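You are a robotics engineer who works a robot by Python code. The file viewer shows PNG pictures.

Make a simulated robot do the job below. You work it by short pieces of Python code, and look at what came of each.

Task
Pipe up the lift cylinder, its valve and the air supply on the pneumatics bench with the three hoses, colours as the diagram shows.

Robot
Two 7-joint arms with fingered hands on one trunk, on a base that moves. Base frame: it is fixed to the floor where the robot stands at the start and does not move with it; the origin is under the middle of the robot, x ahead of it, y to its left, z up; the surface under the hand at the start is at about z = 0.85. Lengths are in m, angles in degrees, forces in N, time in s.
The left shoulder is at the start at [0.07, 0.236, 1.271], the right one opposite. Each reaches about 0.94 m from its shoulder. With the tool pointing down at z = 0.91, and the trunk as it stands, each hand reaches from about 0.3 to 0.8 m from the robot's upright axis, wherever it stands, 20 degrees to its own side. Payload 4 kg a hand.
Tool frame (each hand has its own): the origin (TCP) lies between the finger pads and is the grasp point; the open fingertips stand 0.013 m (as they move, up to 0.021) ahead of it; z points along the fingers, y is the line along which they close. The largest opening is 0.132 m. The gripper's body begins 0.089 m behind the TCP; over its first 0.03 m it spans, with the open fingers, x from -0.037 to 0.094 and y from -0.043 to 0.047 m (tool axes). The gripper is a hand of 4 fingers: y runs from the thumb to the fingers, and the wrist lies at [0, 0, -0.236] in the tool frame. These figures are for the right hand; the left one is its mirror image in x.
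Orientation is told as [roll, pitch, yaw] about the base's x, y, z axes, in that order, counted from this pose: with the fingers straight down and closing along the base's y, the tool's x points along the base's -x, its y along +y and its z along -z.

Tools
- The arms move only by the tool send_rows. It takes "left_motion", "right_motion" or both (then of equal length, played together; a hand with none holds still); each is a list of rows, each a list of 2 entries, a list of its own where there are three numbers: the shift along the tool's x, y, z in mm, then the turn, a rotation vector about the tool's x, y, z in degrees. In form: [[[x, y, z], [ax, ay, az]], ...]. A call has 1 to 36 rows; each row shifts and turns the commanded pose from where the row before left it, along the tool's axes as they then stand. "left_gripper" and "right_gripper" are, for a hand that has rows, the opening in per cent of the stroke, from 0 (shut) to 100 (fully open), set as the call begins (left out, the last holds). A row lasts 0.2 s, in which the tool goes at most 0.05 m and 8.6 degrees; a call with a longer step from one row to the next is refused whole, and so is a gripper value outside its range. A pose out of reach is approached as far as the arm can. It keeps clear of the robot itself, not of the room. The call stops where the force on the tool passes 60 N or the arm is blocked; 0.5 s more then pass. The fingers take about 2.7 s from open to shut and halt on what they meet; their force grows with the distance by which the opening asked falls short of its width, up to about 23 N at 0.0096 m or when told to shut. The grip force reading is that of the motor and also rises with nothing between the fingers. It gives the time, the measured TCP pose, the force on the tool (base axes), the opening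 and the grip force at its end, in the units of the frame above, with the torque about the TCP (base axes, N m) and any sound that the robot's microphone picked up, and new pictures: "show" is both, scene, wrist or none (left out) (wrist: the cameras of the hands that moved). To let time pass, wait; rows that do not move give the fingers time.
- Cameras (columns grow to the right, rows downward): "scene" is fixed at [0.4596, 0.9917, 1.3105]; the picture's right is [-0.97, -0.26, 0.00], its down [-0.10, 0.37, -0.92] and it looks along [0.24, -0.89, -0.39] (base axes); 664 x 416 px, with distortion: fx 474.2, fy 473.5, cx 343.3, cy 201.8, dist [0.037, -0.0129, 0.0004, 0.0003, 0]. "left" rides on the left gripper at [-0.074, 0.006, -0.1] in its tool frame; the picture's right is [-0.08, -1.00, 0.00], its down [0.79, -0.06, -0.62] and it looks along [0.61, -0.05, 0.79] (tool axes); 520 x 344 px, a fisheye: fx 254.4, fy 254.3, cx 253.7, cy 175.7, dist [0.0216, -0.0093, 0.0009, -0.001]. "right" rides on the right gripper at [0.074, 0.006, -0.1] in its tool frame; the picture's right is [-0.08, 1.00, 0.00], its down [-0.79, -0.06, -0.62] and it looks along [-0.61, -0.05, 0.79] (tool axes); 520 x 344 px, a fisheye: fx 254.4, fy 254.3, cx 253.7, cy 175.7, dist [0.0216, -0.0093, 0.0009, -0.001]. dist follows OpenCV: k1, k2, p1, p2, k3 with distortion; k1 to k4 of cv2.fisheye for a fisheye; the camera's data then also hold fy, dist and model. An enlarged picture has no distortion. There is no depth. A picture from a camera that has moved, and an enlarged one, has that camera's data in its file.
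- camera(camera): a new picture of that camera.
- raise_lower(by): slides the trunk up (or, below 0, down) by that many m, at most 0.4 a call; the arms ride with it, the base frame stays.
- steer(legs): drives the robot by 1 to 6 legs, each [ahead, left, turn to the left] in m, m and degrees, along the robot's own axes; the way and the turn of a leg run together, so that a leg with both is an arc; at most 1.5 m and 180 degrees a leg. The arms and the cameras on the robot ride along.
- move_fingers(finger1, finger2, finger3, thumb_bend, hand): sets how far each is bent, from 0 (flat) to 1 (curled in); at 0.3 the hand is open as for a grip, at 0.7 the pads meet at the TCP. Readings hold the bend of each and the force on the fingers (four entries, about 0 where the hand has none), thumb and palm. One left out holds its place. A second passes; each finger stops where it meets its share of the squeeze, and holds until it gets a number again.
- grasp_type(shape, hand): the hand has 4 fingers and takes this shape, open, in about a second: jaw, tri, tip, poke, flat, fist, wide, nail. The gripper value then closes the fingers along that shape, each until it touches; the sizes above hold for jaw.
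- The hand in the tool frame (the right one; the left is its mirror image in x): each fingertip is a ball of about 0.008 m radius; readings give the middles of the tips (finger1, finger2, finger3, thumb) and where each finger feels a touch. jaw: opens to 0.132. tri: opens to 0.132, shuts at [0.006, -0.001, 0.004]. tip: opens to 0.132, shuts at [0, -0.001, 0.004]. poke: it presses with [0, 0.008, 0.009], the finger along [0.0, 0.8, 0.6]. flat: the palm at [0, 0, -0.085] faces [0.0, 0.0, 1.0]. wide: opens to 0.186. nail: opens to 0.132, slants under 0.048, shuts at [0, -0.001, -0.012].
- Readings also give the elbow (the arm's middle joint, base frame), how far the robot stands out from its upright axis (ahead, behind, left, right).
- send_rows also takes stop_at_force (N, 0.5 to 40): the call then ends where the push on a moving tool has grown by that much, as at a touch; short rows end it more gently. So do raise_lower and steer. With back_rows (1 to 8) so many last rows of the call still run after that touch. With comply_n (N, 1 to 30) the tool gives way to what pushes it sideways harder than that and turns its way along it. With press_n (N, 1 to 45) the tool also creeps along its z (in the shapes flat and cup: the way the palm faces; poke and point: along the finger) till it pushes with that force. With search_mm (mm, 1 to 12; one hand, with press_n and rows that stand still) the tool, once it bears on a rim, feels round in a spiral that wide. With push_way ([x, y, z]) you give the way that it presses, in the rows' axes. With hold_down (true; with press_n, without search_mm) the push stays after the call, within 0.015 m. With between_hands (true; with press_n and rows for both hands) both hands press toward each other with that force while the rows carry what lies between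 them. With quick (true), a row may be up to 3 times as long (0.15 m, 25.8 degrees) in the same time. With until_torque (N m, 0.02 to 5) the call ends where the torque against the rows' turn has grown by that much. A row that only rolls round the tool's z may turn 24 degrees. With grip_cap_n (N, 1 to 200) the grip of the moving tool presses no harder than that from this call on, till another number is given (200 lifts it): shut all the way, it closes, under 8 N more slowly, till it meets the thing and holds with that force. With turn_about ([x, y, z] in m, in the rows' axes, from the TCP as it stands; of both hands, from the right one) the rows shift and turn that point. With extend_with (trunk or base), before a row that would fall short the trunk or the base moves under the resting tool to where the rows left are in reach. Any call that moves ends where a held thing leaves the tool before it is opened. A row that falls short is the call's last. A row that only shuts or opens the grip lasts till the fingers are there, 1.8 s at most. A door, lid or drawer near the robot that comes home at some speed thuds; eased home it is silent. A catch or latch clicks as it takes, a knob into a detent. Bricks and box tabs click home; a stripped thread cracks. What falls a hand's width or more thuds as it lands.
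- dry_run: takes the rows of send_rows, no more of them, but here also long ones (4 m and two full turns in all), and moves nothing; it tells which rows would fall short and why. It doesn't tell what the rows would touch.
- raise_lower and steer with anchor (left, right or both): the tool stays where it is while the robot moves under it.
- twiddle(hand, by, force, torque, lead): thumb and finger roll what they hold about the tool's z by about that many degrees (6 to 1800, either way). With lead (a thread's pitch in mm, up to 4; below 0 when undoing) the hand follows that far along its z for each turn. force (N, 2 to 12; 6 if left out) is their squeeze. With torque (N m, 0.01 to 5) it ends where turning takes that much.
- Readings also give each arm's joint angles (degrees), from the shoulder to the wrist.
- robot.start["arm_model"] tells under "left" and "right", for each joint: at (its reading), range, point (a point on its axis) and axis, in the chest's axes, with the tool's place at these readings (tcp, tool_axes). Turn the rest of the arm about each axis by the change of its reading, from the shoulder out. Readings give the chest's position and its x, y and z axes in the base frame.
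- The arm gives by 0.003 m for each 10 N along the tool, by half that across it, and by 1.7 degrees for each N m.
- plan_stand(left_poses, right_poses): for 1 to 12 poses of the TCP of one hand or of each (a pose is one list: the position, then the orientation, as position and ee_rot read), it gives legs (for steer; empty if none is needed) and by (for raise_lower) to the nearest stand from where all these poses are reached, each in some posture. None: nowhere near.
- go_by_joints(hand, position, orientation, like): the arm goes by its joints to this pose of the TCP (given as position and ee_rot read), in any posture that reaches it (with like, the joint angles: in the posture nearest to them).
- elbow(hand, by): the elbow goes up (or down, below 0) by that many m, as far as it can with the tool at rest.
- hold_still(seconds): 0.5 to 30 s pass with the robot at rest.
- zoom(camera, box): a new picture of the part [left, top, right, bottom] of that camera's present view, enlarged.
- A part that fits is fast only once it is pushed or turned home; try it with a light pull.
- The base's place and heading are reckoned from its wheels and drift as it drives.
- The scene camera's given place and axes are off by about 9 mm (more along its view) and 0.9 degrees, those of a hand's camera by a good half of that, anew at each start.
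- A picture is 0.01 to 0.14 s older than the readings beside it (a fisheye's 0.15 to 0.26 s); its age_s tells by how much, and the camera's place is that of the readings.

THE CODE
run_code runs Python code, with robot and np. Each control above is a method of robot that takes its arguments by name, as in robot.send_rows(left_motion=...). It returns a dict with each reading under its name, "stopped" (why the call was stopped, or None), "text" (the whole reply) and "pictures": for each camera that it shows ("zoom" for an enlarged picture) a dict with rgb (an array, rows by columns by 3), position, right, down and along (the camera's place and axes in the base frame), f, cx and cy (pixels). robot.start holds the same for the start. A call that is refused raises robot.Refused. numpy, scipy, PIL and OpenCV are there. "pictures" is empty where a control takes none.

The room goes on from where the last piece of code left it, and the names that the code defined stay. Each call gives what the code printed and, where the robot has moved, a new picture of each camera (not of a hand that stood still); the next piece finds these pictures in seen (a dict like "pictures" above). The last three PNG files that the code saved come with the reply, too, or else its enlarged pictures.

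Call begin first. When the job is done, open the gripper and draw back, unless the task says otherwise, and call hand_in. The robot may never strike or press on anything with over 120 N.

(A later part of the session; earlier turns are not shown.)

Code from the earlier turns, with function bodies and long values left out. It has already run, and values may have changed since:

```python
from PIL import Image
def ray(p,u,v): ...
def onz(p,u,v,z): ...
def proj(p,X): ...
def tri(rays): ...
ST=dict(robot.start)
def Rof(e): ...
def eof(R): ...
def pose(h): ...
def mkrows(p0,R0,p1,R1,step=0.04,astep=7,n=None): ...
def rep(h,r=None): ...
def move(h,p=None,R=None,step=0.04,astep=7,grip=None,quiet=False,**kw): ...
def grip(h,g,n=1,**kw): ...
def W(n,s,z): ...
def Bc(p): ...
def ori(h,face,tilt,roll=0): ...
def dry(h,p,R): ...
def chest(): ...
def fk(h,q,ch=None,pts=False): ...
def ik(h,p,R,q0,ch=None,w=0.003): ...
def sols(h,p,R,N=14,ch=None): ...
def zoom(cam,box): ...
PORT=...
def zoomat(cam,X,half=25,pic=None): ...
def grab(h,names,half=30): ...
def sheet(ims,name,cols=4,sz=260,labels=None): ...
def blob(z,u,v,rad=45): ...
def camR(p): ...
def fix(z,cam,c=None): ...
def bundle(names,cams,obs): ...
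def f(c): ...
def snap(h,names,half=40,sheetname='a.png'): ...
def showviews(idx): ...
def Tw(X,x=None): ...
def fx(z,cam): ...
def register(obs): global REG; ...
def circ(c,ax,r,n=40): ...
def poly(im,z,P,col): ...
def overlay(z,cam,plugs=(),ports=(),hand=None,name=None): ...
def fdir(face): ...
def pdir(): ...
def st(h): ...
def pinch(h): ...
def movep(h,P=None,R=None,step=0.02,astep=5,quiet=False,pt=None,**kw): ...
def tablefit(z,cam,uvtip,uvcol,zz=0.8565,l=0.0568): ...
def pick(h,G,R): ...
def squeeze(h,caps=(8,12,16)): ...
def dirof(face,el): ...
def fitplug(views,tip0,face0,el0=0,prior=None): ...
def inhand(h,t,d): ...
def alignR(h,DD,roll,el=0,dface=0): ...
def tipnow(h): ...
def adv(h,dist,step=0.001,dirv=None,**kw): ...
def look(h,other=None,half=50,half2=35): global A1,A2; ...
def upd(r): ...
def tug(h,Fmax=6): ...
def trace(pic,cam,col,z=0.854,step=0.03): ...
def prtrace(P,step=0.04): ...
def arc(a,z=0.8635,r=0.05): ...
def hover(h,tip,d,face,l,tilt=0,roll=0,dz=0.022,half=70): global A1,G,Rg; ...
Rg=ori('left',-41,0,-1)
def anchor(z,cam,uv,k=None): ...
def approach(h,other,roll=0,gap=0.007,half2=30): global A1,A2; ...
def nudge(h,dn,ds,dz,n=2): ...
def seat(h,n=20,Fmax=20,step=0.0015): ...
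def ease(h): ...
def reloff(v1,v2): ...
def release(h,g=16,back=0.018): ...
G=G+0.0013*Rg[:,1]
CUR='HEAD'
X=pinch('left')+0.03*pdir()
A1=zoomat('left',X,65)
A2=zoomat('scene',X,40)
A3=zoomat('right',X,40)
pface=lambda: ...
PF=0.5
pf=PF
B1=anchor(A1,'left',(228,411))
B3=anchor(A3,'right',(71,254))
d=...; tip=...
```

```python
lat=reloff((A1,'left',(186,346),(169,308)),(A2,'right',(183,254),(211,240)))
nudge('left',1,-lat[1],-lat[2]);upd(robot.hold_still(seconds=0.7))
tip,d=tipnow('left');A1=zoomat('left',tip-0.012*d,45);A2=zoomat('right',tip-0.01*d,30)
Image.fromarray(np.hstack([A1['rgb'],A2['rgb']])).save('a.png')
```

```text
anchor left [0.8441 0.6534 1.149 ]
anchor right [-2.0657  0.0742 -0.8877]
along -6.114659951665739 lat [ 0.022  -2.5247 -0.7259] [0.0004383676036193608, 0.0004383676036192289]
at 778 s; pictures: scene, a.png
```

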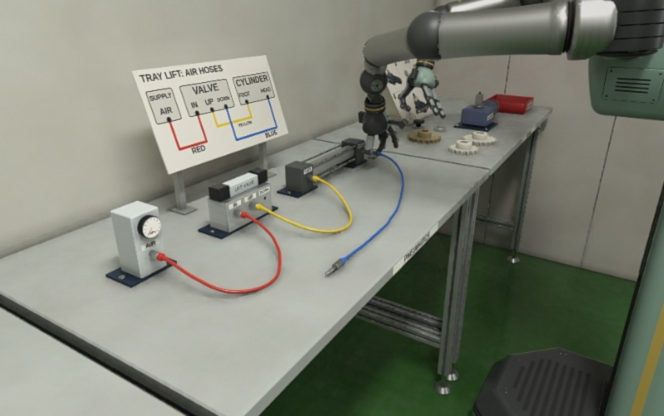

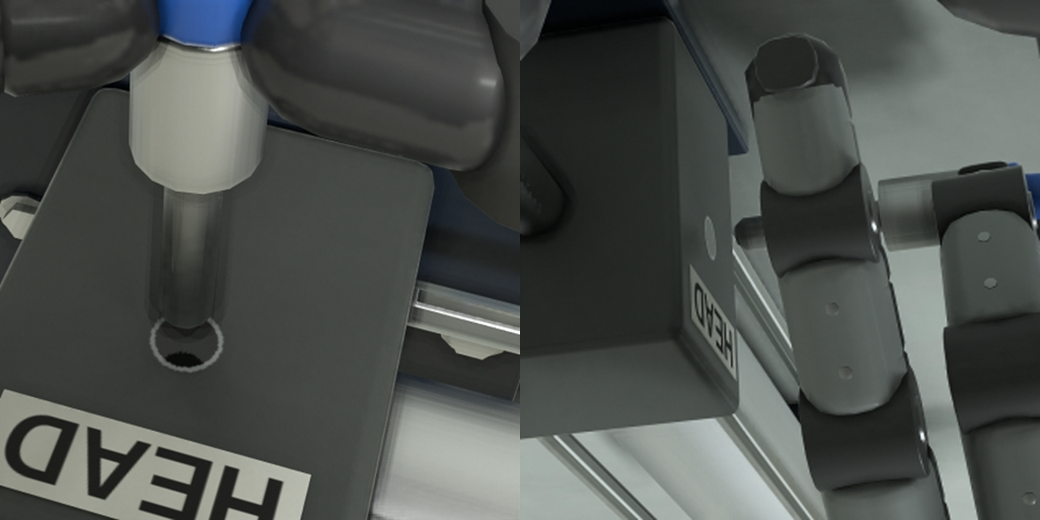

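```python
r=adv('left',0.016,stop_at_force=4.5)
t,_=tipnow('left')
if np.dot(t-PORT[CUR],pdir())>0.005:
    squeeze('left',(200,))
    ok=seat('left',20,Fmax=19)
look('left','right')
```

```text
adv 0.016 tip-port [10.29    2.2312  0.9134] F [-1.272  -0.0013 -0.59  ] M [ 0.0114 -0.0384 -0.01  ] ff [0.0, 12.8, 0.0, 0.1, 13.2, 0.0] w 0.0056 None []
200 0.0046 [0.1, 19.4, 0.0, 0.0, 19.9, 0.1] [None, [0.0011, 0.0049, -0.0078], None, [0.0005, -0.0081, -0.0092]] None
adv 0.0015 tip-port [10.5443  1.7676  0.7134] F [-1.828   0.9604 -0.72  ] M [-0.0163 -0.0153 -0.01  ] ff [0.0, 19.6, 0.1, 0.0, 20.1, 0.0] w 0.0044 None []
adv 0.0015 tip-port [11.0254  1.5186  0.7021] F [-4.6835  0.636  -0.2   ] M [-0.0412 -0.0018  0.01  ] ff [0.1, 19.5, 0.1, 0.1, 20.1, 0.0] w 0.0044 None []
adv 0.0015 tip-port [14.1294  1.2793  1.0301] F [-6.0752  0.6514 -0.31  ] M [-0.0202 -0.0373  0.03  ] ff [0.0, 19.8, 0.0, 0.0, 20.6, 0.0] w 0.0044 None []
adv 0.0015 tip-port [15.8866  3.0547  1.9134] F [-3.7692 -0.303  -1.04  ] M [-0.027  -0.0497  0.    ] ff [0.0, 20.7, 0.0, 0.1, 20.8, 0.0] w 0.0044 None []
adv 0.0015 tip-port [18.525   1.5417  1.8134] F [-4.4815 -0.222  -0.67  ] M [-0.0249  0.0135 -0.05  ] ff [0.0, 20.5, 0.0, 0.0, 20.6, 0.0] w 0.0044 None []
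adv 0.0015 tip-port [17.8113  2.8947  0.6134] F [-3.9708  0.0962 -0.45  ] M [-0.0192 -0.0057 -0.01  ] ff [0.0, 20.6, 0.0, 0.1, 21.3, 0.0] w 0.0044 None []
adv 0.0015 tip-port [18.2232  2.9124  0.3134] F [-5.9467 -0.1345 -1.15  ] M [ 0.0028 -0.0096  0.01  ] ff [0.0, 20.6, 0.0, 0.1, 20.7, 0.0] w 0.0044 None []
adv 0.0015 tip-port [18.0606  2.4438  1.2301] F [-7.3018  0.215  -0.67  ] M [-0.0011 -0.0316  0.03  ] ff [0.0, 20.5, 0.0, 0.0, 20.9, 0.0] w 0.0044 None []
adv 0.0015 tip-port [19.829   1.4032  0.1301] F [-9.3962  0.8775 -0.91  ] M [-0.0128 -0.0977  0.03  ] ff [0.0, 20.4, 0.0, 0.0, 21.6, 0.0] w 0.0044 None []
adv 0.0015 tip-port [20.0116  0.7529  1.3187] F [-11.4388   0.4497  -0.75  ] M [ 0.0103 -0.07    0.04  ] ff [0.1, 20.9, 0.0, 0.1, 21.6, 0.0] w 0.0044 None []
adv 0.0015 tip-port [21.1326  1.5889  1.3187] F [-12.5694   1.1682  -0.48  ] M [ 0.0142 -0.0479  0.07  ] ff [0.0, 20.3, 0.0, 0.0, 22.1, 0.0] w 0.0044 None []
adv 0.0015 tip-port [21.9174  1.4042  0.6187] F [-14.7217   1.4276  -1.18  ] M [ 0.0227 -0.0767  0.05  ] ff [0.0, 19.9, 0.1, 0.1, 22.3, 0.0] w 0.0044 None []
adv 0.0015 tip-port [25.3312  1.8071  0.7187] F [-11.1547   0.8989  -1.3   ] M [-0.0298 -0.0401  0.06  ] ff [0.1, 20.5, 0.0, 0.0, 22.6, 0.0] w 0.0043 None []
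adv 0.0015 tip-port [25.3028  1.903   0.7187] F [-10.9537   0.5726  -1.41  ] M [-0.0107 -0.0344  0.06  ] ff [0.0, 20.6, 0.0, 0.1, 22.6, 0.0] w 0.0043 None []
adv 0.0015 tip-port [26.9185  1.0258  0.8187] F [-11.8933   0.8574  -1.08  ] M [ 0.0018 -0.0412  0.07  ] ff [0.0, 20.5, 0.0, 0.0, 22.3, 0.0] w 0.0043 None []
adv 0.0015 tip-port [27.5367  2.1361  0.4467] F [-12.0496   0.54    -2.02  ] M [-0.0163 -0.0153  0.07  ] ff [0.0, 20.7, 0.0, 0.0, 22.7, 0.0] w 0.0043 None []
adv 0.0015 tip-port [29.0169  1.3263  0.5301] F [-12.3904   1.1274  -1.33  ] M [-0.0021 -0.0632  0.08  ] ff [0.1, 20.4, 0.1, 0.0, 22.6, 0.0] w 0.0043 None []
SOUND heard snap
SOUND: heard: snap
adv 0.0015 tip-port [31.7761  1.5179  1.1301] F [-12.1618   0.7779  -1.14  ] M [-0.0586 -0.0486  0.03  ] ff [0.1, 20.4, 0.0, 0.0, 22.2, 0.0] w 0.0043 None ['heard: snap']
adv 0.0015 tip-port [33.3386  1.8764  0.4301] F [-12.5627   0.6174  -1.    ] M [ 0.0085 -0.0288  0.05  ] ff [0.0, 20.3, 0.1, 0.0, 22.3, 0.0] w 0.0043 None []
snapped True [None, [-0.0004, 0.0047, -0.007], None, [0.0022, -0.0083, -0.0072]]
at 807 s; pictures: scene, left, a.png, b.png
```

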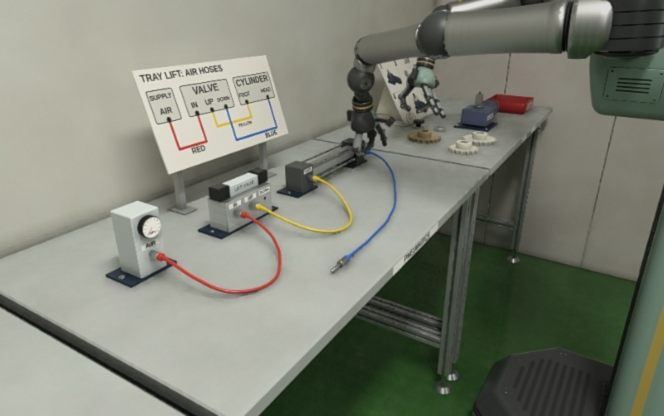

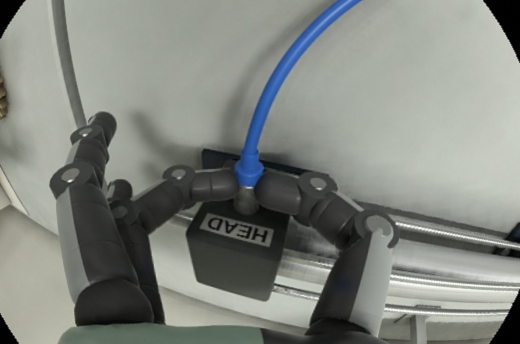

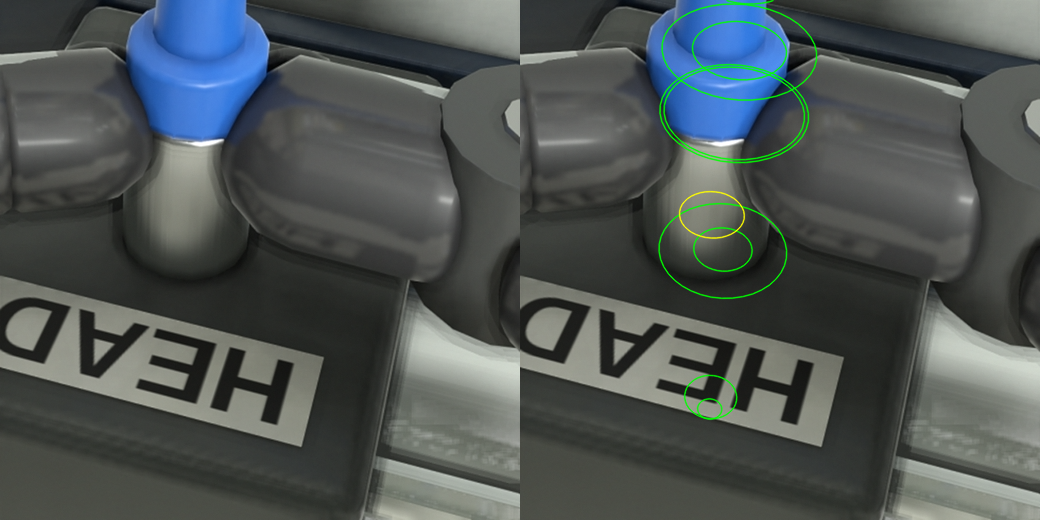

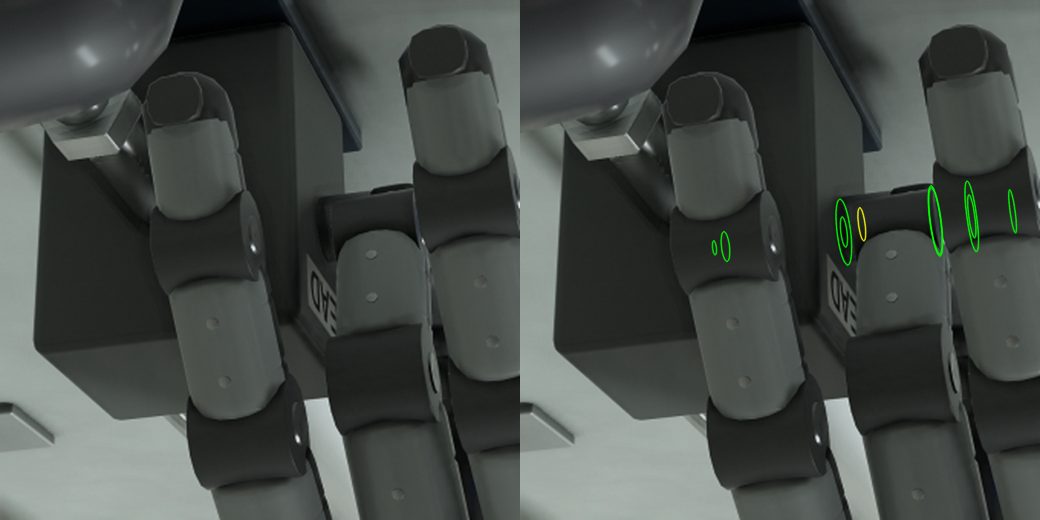

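```python
tug('left',4)
release('left')
A2=zoomat('right',PORT[CUR]-0.025*pdir(),30);A3=zoomat('scene',PORT[CUR]-0.025*pdir(),40)
for c in ['yellow','blue','red']:
    print(c);prtrace(trace(robot.camera(camera='scene')['pictures']['scene'],'scene',c))
```

```text
adv -0.0015 tip-port [33.2992  1.9805  0.5021] F [-10.3834   0.971   -1.4   ] M [ 0.0085 -0.0288  0.04  ] ff [0.0, 20.4, 0.1, 0.0, 22.2, 0.0] w 0.0043 None []
adv -0.0015 tip-port [33.2873  2.0637  0.6021] F [-7.7033  0.9722 -1.47  ] M [ 0.0373 -0.0202  0.05  ] ff [0.1, 21.5, 0.0, 0.0, 22.1, 0.1] w 0.0042 None []
adv -0.0015 tip-port [33.0782  2.3356  0.9854] F [-1.5192 -0.8568 -2.73  ] M [-0.0316  0.0011  0.03  ] ff [0.0, 23.1, 0.0, 0.1, 22.1, 0.1] w 0.0039 None []
adv -0.0015 tip-port [33.5256  1.5294  0.9854] F [ 1.2399 -1.51   -2.81  ] M [-0.0046  0.0508 -0.05  ] ff [0.1, 22.9, 0.1, 0.0, 21.7, 0.0] w 0.004 None []
adv -0.0015 tip-port [33.3054  1.5685  0.9854] F [ 4.1686 -1.0806 -2.94  ] M [-0.0391  0.0614 -0.03  ] ff [0.0, 22.7, 0.0, 0.0, 21.9, 0.1] w 0.004 None []
adv 0.0015 tip-port [33.3453  1.4727  1.0021] F [ 1.5302  0.1508 -2.8   ] M [-0.016   0.0891 -0.02  ] ff [0.0, 22.1, 0.0, 0.0, 22.5, 0.1] w 0.004 None []
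left p [ 0.735  -0.3709  0.895 ] e [14.9, 2.3, 163.8] F [0.2, -0.3, 0.1] M [-0.02, -0.03, 0.01] w 0.0225 g 0.1 ff [0.0, 0.0, 0.1, 0.0, 0.1, 0.0] stop None
left p [ 0.7302 -0.3634  0.9175] e [14.8, 2.4, 163.8] F [-0.4, 0.8, -0.1] M [0.03, 0.02, 0.03] w 0.0225 g 0.0 ff [0.0, 0.0, 0.0, 0.0, 0.0, 0.1] stop None
left p [ 0.7002 -0.3543  0.9783] e [14.9, 2.4, 163.9] F [-0.4, 0.5, 0.2] M [-0.02, -0.03, 0.0] w 0.0225 g 0.0 ff [0.0, 0.0, 0.1, 0.0, 0.0, 0.0] stop None
yellow
(0.809,0.08) (0.757,0.12) (0.719,0.16) (0.684,0.20) (0.658,0.24) (0.654,0.28) (0.725,0.32)
blue
(0.607,0.12) (0.599,0.16) (0.590,0.20) (0.585,0.24) (0.582,0.28) (0.580,0.32) (0.580,0.36)
red
(0.813,0.36) (0.749,0.40) (0.702,0.44) (0.671,0.48) (0.650,0.52) (0.655,0.56) (0.725,0.60)
at 825 s; pictures: scene, left, 1209_zoom.png, 1211_zoom.png
```

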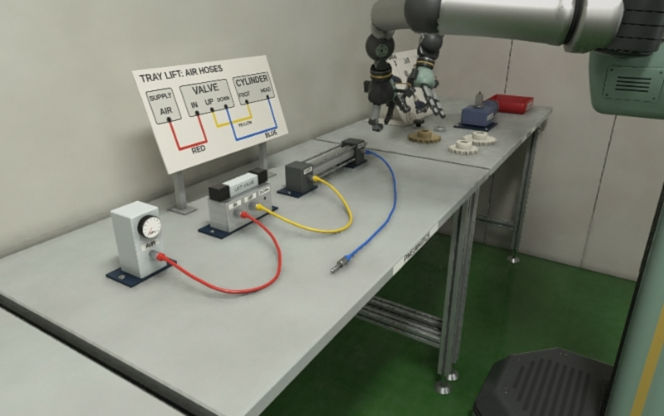

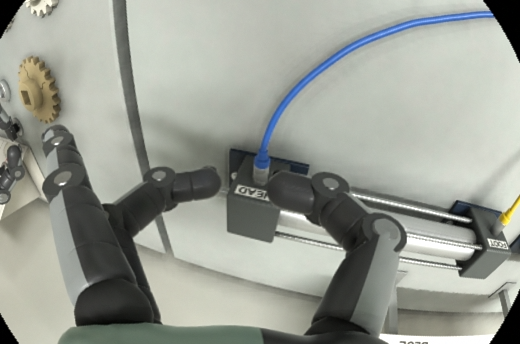

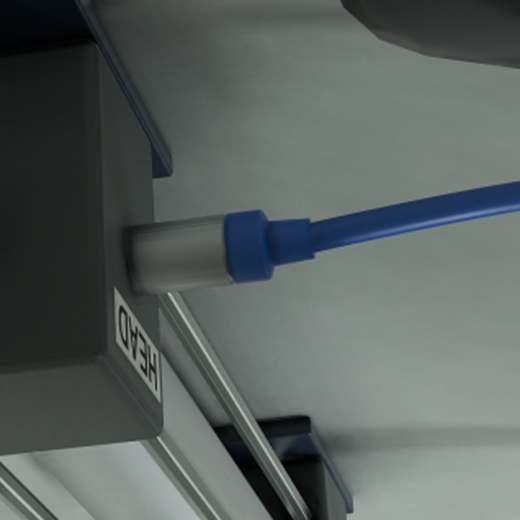

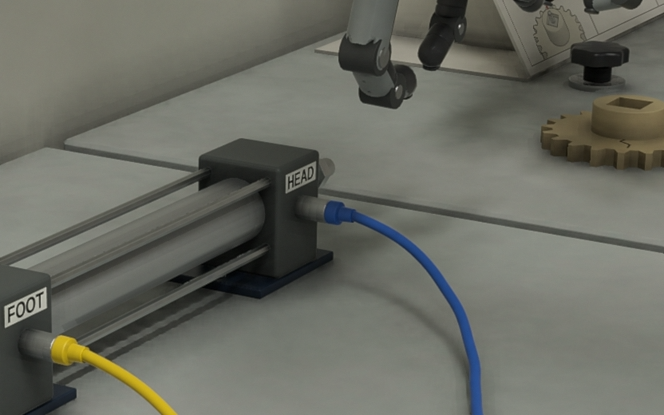

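```python
move('left',W(0.68,0.04,1.06),ori('left',-20,15),quiet=True)
move('right',W(0.68,-0.36,1.05),ori('right',20,15),quiet=True)
r=upd(robot.steer(legs=[[0.0,0.60,0]]));print(r['robot x, y, heading'],r['stopped'],Bc(r['chest position']))
move('right',W(0.74,0.30,0.98),ori('right',0,20),quiet=True)
i1=snap('right',['DOWN'],half=50)
move('left',W(0.76,0.60,1.02),ori('left',-70,20));print(ST['left_joint angles'])
i2=snap('left',['DOWN'],half=50)
showviews([i1,i2])
```

```text
[0.2534, 0.3705, -17.4] None [0.1421 0.4239 1.2707]
left p [0.8997 0.3577 1.0182] e [0.0, 20.0, 93.9] F [-0.7, -0.6, 0.6] M [-0.02, 0.02, 0.0] w 0.0225 g 0.0 ff [0.0, 0.0, 0.0, 0.0, 0.1, 0.0] stop None
[112.5, 40.3, -117.8, 91.3, -56.4, 22.1, -13.0]
at 837 s; pictures: scene, right, left, a.png
```

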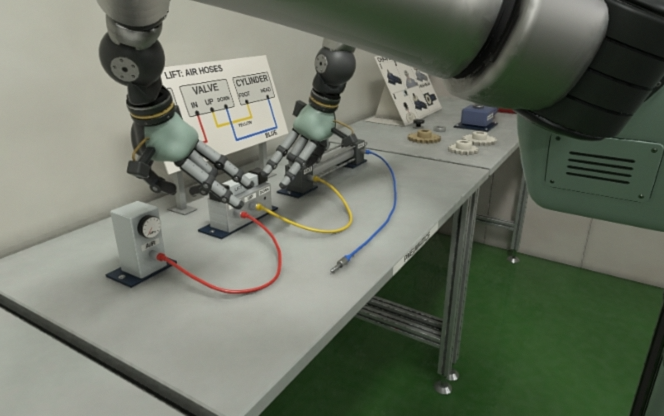

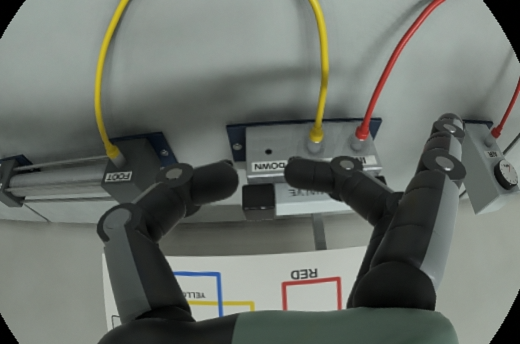

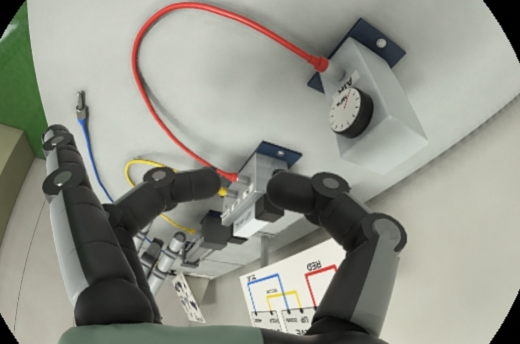

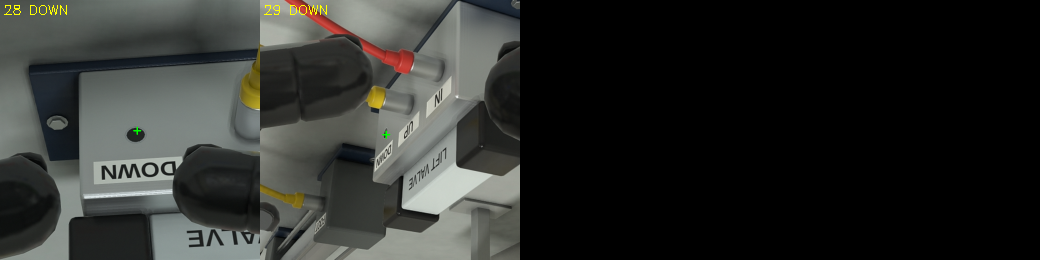

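```python
register([(28,'DOWN',(135,134)),(29,'DOWN',(386,134))])
a=fx(seen['right'],'right');e1=Bc(onz(a,227,126,0.856));e2=Bc(onz(a,382,119,0.856));print(e1,e2,np.degrees(np.arctan2(-(e2[0]-e1[0]),e2[1]-e1[1])))
Y=onz(fx(seen['scene'],'scene'),339,265,0.857);print(Bc(Y))
move('right',W(0.62,0.32,0.98),ori('right',60,10),quiet=True)
movep('right',np.r_[Y[:2],0.925],ori('right',92,8));upd(robot.hold_still(seconds=0.7));print(ST['right_joint angles'])
A1=zoomat('right',Y,75);A2=zoomat('scene',Y,40)
```

```text
REG [ 0.0021 -0.0134 -0.0006] -1.1453416518160284 [-0.7 -1.7 -0.2  1.3  0.4 -0.9 -0.  -0.1  0.3 -0. ]
[0.8412 0.2645 0.856 ] [0.8416 0.4486 0.856 ] -0.1132412039730145
[0.5752 0.422  0.857 ]
right p [0.67   0.2439 0.9186] e [0.3, -8.1, 75.3] F [0.6, 0.3, -0.4] M [0.02, -0.01, 0.02] w 0.0223 g 0.0 ff [0.0, 0.0, 0.0, 0.0, 0.0, 0.1] stop None
   pinch [0.5747 0.4226 0.9295]
[102.0, 15.7, -112.5, 110.8, -60.0, 4.1, 1.4]
at 843 s; pictures: scene, right, 1232_zoom.png, 1234_zoom.png
```

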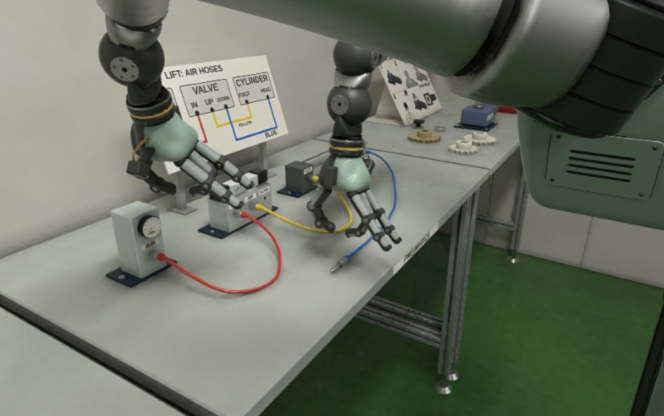

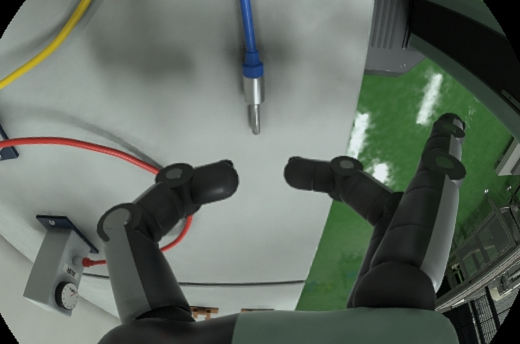

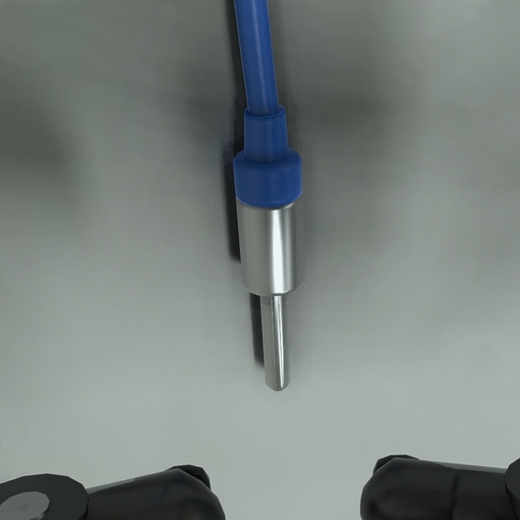

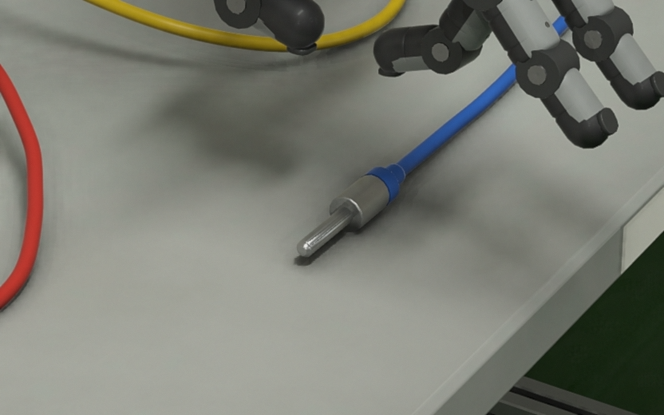

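```python
PF=0.1;pf=PF
tip,d,face=tablefit(A1,'right',(278,386),(267,164))
grip('right',18,n=3)
hover('right',tip,d,face+16,0.051,8,2)
```

```text
tip [0.5759 0.4486 0.8565] len 0.05474129242728278 face 90.01208014199824
right p [0.6647 0.2199 0.8687] e [2.0, -8.3, 89.2] F [0.8, -0.6, -0.8] M [-0.02, -0.03, 0.02] w 0.0239 g 0.1 ff [0.1, 0.0, 0.0, 0.1, 0.0, 0.0] stop None
   pinch [0.5771 0.3986 0.8795]
target [0.5759 0.3976 0.8565] [array([0.4847, 0.3487, 0.8794]), array([0.5565, 0.3923, 0.8804]), array([0.4724, 0.3921, 0.8865]), array([0.5964, 0.4027, 0.8809])] [98.9, 16.5, -118.7, 107.1, -55.3, 4.9, -17.9]
at 846 s; pictures: scene, right, a.png
```

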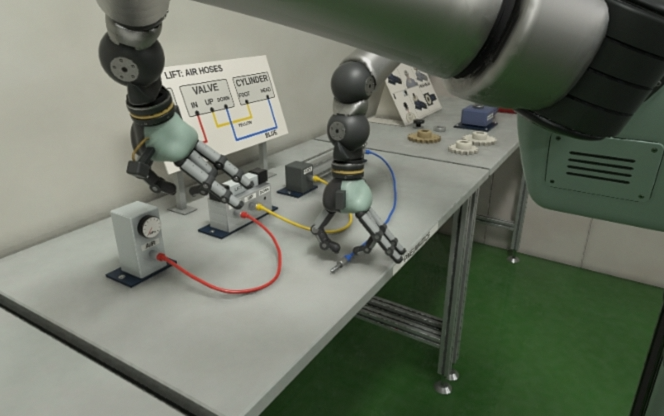

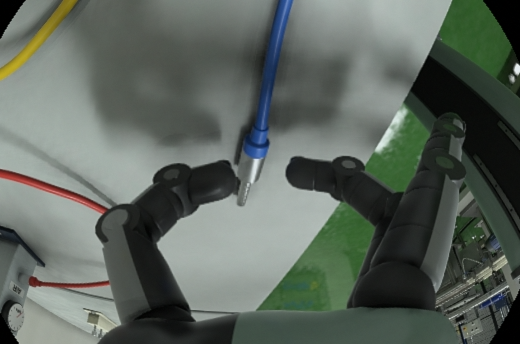

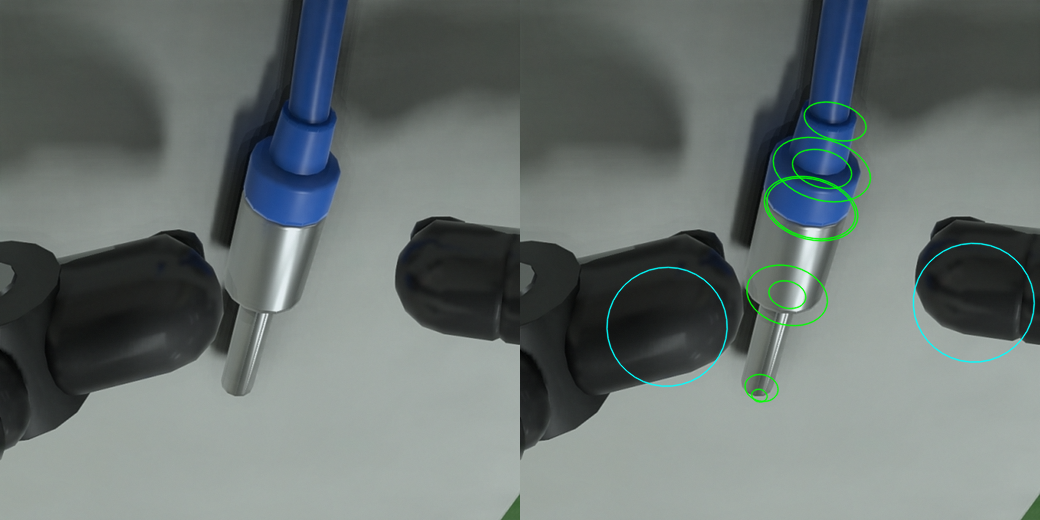

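```python
G=G-0.0018*Rg[:,1]
movep('right',G+[0,0,0.021],Rg,quiet=True)
pick('right',G,Rg)
squeeze('right',(8,12,16))
A1=zoomat('right',pinch('right')+0.012*d,70);A2=zoomat('scene',pinch('right'),40)
```

```text
right p [0.6624 0.2194 0.8486] e [2.0, -8.2, 89.3] F [-0.1, -0.7, 4.1] M [-0.01, -0.05, 0.04] w 0.0244 g 0.1 ff [0.0, 0.0, 0.1, 0.0, 3.7, 0.1] stop None
   tips [[0.0227, 0.1009, -0.0104], [0.0002, 0.02, -0.011], [-0.023, 0.101, -0.0109], [0.0009, -0.0212, -0.013]] touch [None, None, None, [0.0069, -0.0174, -0.0039]] mean [0.05, -0.05, 1.76]
right p [0.6613 0.2197 0.8474] e [2.2, -8.1, 89.1] F [-1.6, -0.5, 4.0] M [-0.05, 0.09, -0.07] w 0.011 g 4.8 ff [2.0, 3.6, 0.0, 0.1, 5.4, 0.0] stop None
   tips [[0.0235, 0.0943, -0.0049], [0.0, 0.0112, -0.0113], [-0.0229, 0.0817, 0.0012], [0.0005, -0.0162, -0.0128]] touch [[0.0255, 0.0875, -0.0033], [0.0009, 0.0057, -0.0112], None, [0.0008, -0.0099, -0.0101]] mean [-1.02, 0.15, 2.92]
None
right p [0.6618 0.2207 0.8715] e [2.0, -8.3, 89.3] F [0.6, -0.5, -0.4] M [-0.01, -0.04, 0.04] w 0.0093 g 5.0 ff [0.2, 4.1, 0.0, 0.0, 4.3, 0.0] stop None
   tips [[0.0229, 0.0915, -0.003], [0.0, 0.0112, -0.0113], [-0.0229, 0.0817, 0.0012], [0.0005, -0.0162, -0.0128]] touch [None, [0.001, 0.0059, -0.0097], None, [-0.0004, -0.0079, -0.0103]] mean [-0.08, -0.27, -0.37]
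8 0.0082 [0.0, 6.9, 0.0, 0.1, 7.0, 0.1] [None, [0.0016, 0.006, -0.0102], None, [-0.0007, -0.0072, -0.0099]] None
12 0.0082 [0.0, 9.9, 0.1, 0.1, 10.2, 0.0] [None, [0.0013, 0.0055, -0.0102], None, [-0.0003, -0.0078, -0.0104]] None
16 0.0064 [0.0, 12.9, 0.0, 0.0, 12.6, 0.0] [None, [0.002, 0.0063, -0.0102], None, [-0.0002, -0.0074, -0.0105]] None
at 860 s; pictures: scene, right, 1256_zoom.png, 1258_zoom.png
```

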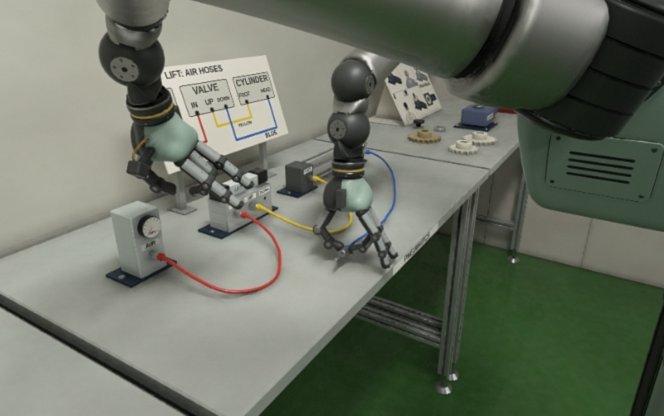

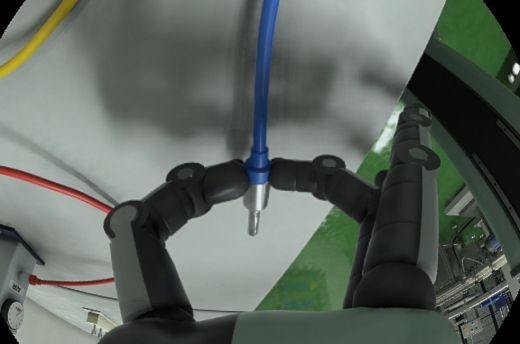

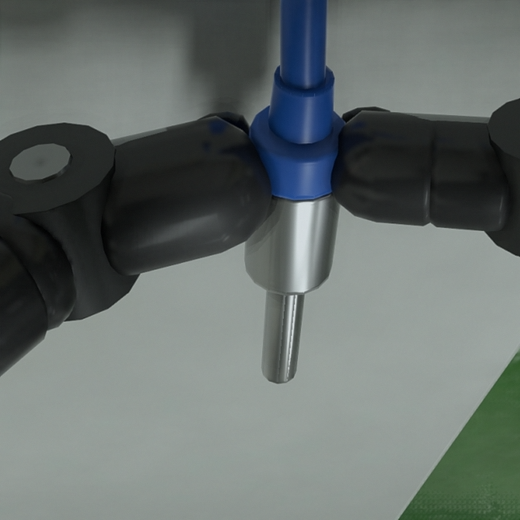

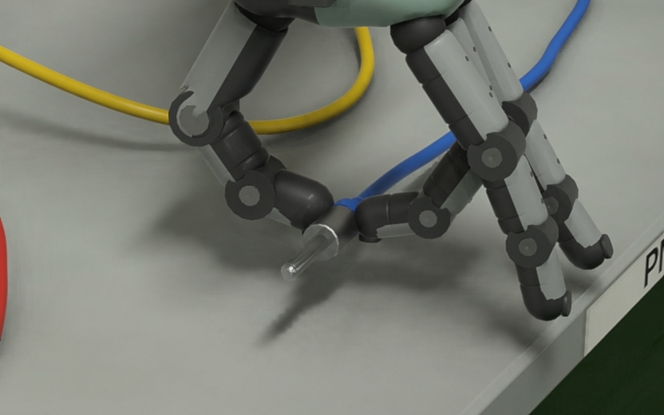

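```python
CUR='DOWN';print(Bc(PORT[CUR]))
movep('right',W(0.60,0.385,0.94),ori('right',95,8,10),step=0.008,astep=3,stop_at_force=5,quiet=True)
movep('right',W(0.69,0.35,0.945),ori('right',50,6,20),step=0.008,astep=3,stop_at_force=5,quiet=True);print(ST['stopped'])
movep('right',PORT[CUR]-0.085*pdir()+[0,0,0.035],ori('right',pf+8,4,24),step=0.008,astep=3,stop_at_force=5,quiet=True);print(ST['stopped'])
movep('right',PORT[CUR]-0.076*pdir()+[0,0,0.005],step=0.003,stop_at_force=3);upd(robot.hold_still(seconds=0.7));st('right');print(ST['right_joint angles'])
move('left',W(0.775,0.56,1.01),ori('left',-80,15),stop_at_force=5);upd(robot.hold_still(seconds=0.7))
X=pinch('right')+0.03*pdir()
A1=zoomat('right',X,65);A2=zoomat('scene',X,40);A3=zoomat('left',X,40)
```

```text
[0.8452 0.3079 0.8934]
None
None
right p [0.8275 0.0835 0.8885] e [24.1, -3.5, -9.6] F [-0.5, 0.5, 0.3] M [-0.01, -0.02, -0.01] w 0.0066 g 7.4 ff [0.0, 5.9, 0.0, 0.0, 5.7, 0.1] stop None
   pinch [0.7698 0.3092 0.8979]
right p [0.8274 0.0834 0.8886] e [24.1, -3.5, -9.7] F [0.6, -0.2, -0.1] M [-0.01, -0.01, 0.03] w 0.0066 g 6.8 ff [0.0, 5.8, 0.1, 0.0, 5.8, 0.0] stop None
   tips [[0.0229, 0.0878, -0.001], [0.0008, 0.0101, -0.0099], [-0.0233, 0.0779, 0.0043], [0.0, -0.0155, -0.011]] touch [None, [0.0003, 0.0052, -0.0089], None, [-0.0006, -0.0081, -0.0103]] mean [0.04, -0.14, -0.08]
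[88.5, 28.4, -105.0, 71.9, -56.5, 20.5, 39.4]
left p [0.9028 0.318  1.0114] e [-0.3, 15.1, 83.2] F [-0.8, 0.7, -0.5] M [-0.03, 0.01, 0.04] w 0.0225 g 0.1 ff [0.1, 0.1, 0.0, 0.0, 0.1, 0.1] stop None
at 879 s; pictures: scene, right, left, 1268_zoom.png, 1270_zoom.png, 1272_zoom.png
```

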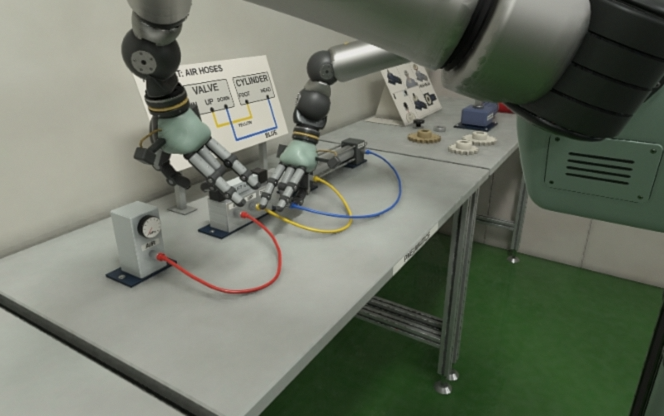

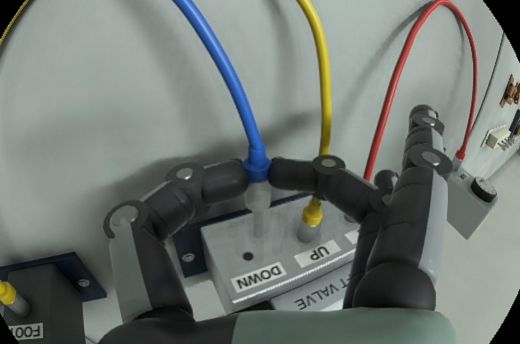

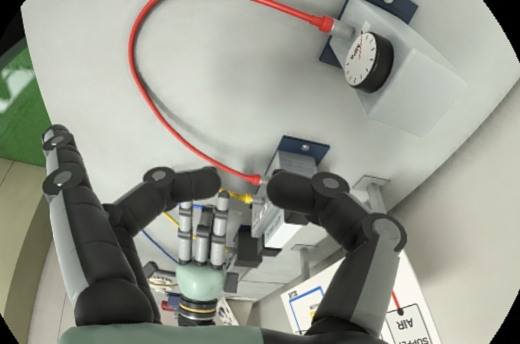

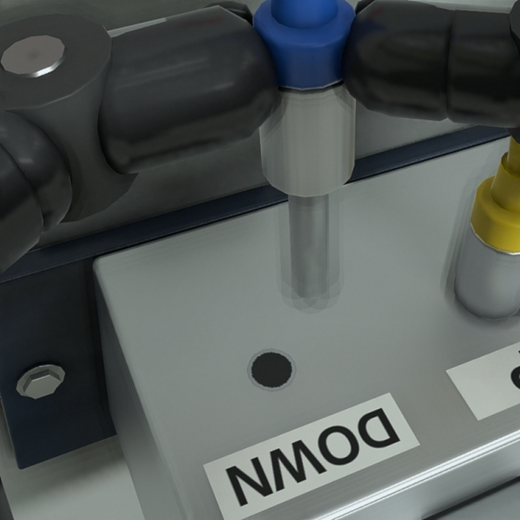

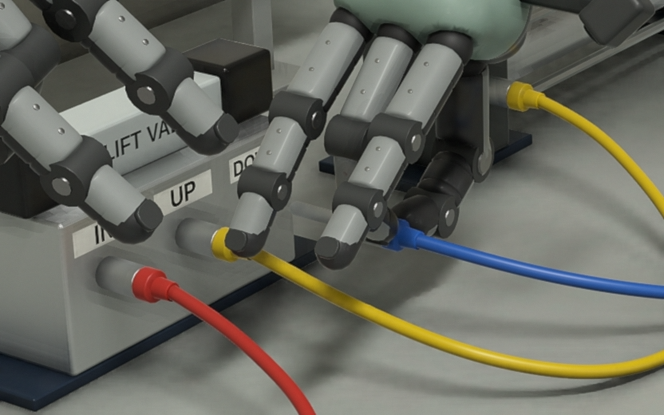

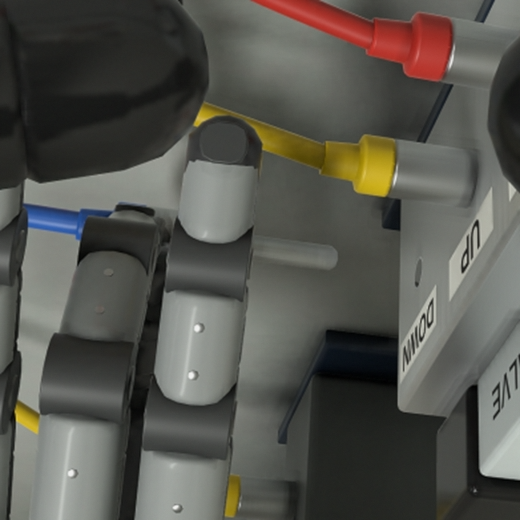

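```python
B1=anchor(A1,'right',(271,369));B3=anchor(A3,'left',(419,271))
tip,d=fitplug([(B1,'right',[('p',0.001,(310,296)),('c',0.049,0.0074,(310,89)),('c',0.029,0.007,(308,197)),('e',0.007,(260,155)),('e',0.007,(355,150)),('e',0.0032,(288,215)),('e',0.0032,(330,215)),('a',(303,8))]),
  (B3,'left',[('p',0.0,(338,257)),('a',(258,249)),('p',0.0655,(80,224))])],pinch('right')+0.05*pdir(),pf)
TT,DD=inhand('right',tip,d);print(Bc(PORT[CUR]),pf)
overlay(B3,'left',[(tip,d)],[CUR],name='c.png')
approach('right','left',24)
```

```text
anchor right [ 0.6482 -1.9987  0.1006]
anchor left [ 0.6376 -0.7383  1.5975]
tip [0.822  0.3131 0.8963] face 3.9 el 3.2 res [-0.3 -0.8 -0.6  1.   0.8 -0.1  0.1  0.   0.1  0.1  0.6 -0.3  0.4 -0.3 -0.8  0.1  0.2]
in tool [-0.0521 -0.0052 -0.0073] [-0.9987 -0.0475 -0.0159] pinch at l= 0.052111821843224666 off [ 0.0002 -0.0046 -0.0013]
[0.8452 0.3079 0.8934] 0.1
right p [0.8413 0.0775 0.8887] e [24.0, -0.5, -13.7] F [0.1, -0.1, -0.2] M [-0.01, -0.01, 0.03] w 0.0066 g 7.2 ff [0.0, 5.8, 0.0, 0.0, 5.7, 0.1] stop None
   pinch [0.7848 0.3074 0.8981]
tip-port [-7.593  -0.8041  0.0823] [88.4, 24.2, -105.5, 63.8, -59.2, 24.2, 40.8]
at 882 s; pictures: scene, right, c.png, a.png, b.png
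```

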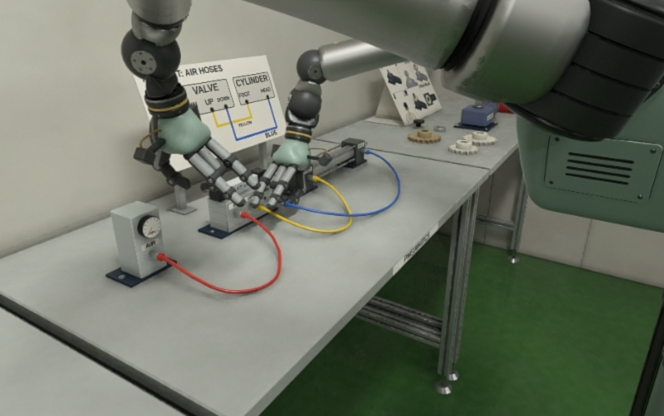

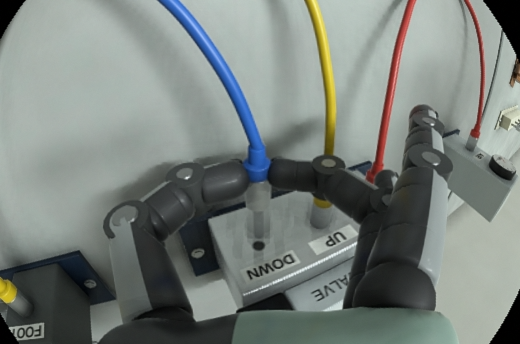

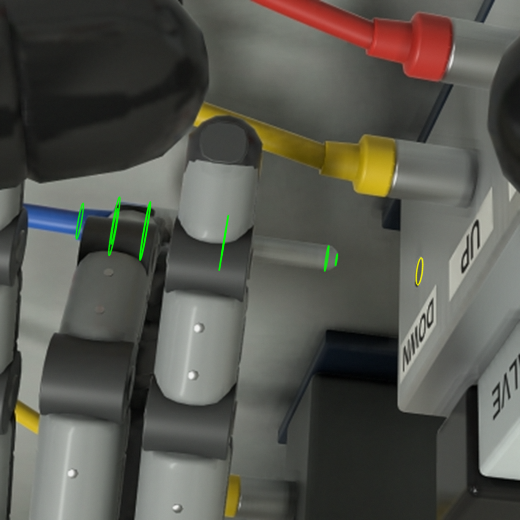

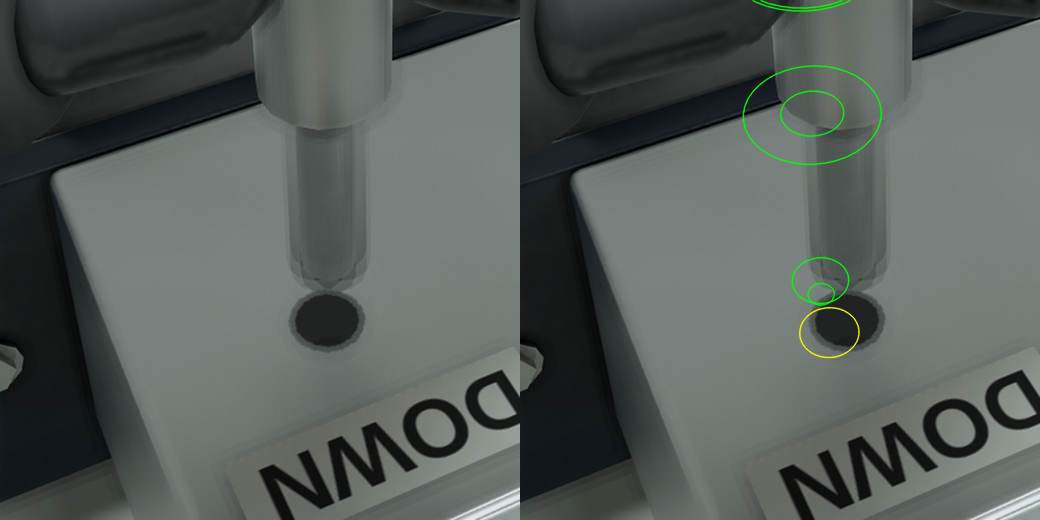

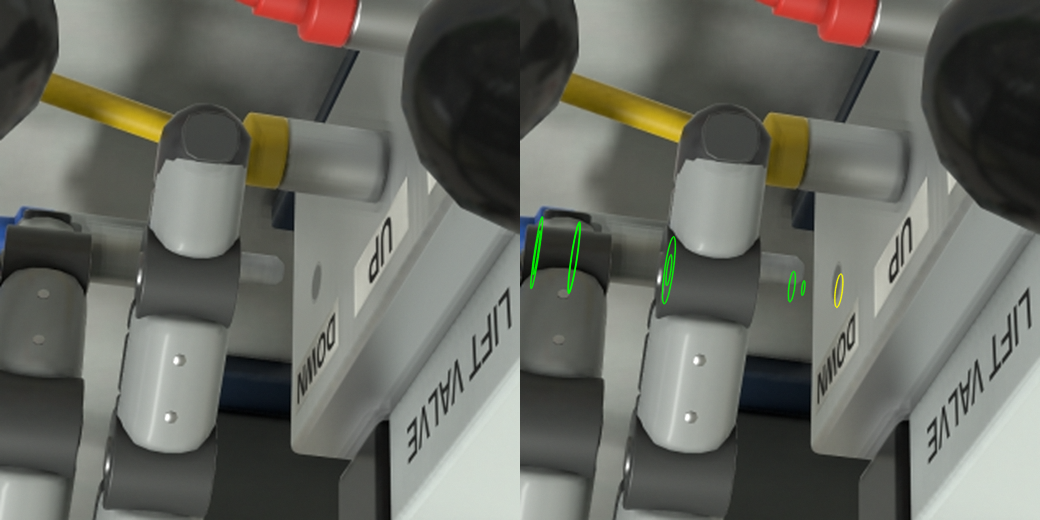

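```python
lat=reloff((A1,'right',(327,320),(327,281)),(A2,'left',(317,282),(283,270)))
nudge('right',1,-lat[1],-lat[2])
r=adv('right',0.018,stop_at_force=4)
look('right','left')
```

```text
anchor right [ 0.7623 -2.4133  0.0872]
anchor left [ 0.4631 -0.7229  1.4961]
along -7.1877579152780635 lat [-0.0009  0.514  -0.8218] [0.0007459665144222164, 0.0007459665144222041]
adv 0.018 tip-port [10.6525 -1.1357  0.5823] F [-3.4272 -0.5771 -0.07  ] M [ 0.0142 -0.0479 -0.06  ] ff [0.0, 13.1, 0.0, 0.0, 14.1, 0.0] w 0.0066 None []
at 887 s; pictures: scene, right, a.png, b.png
```

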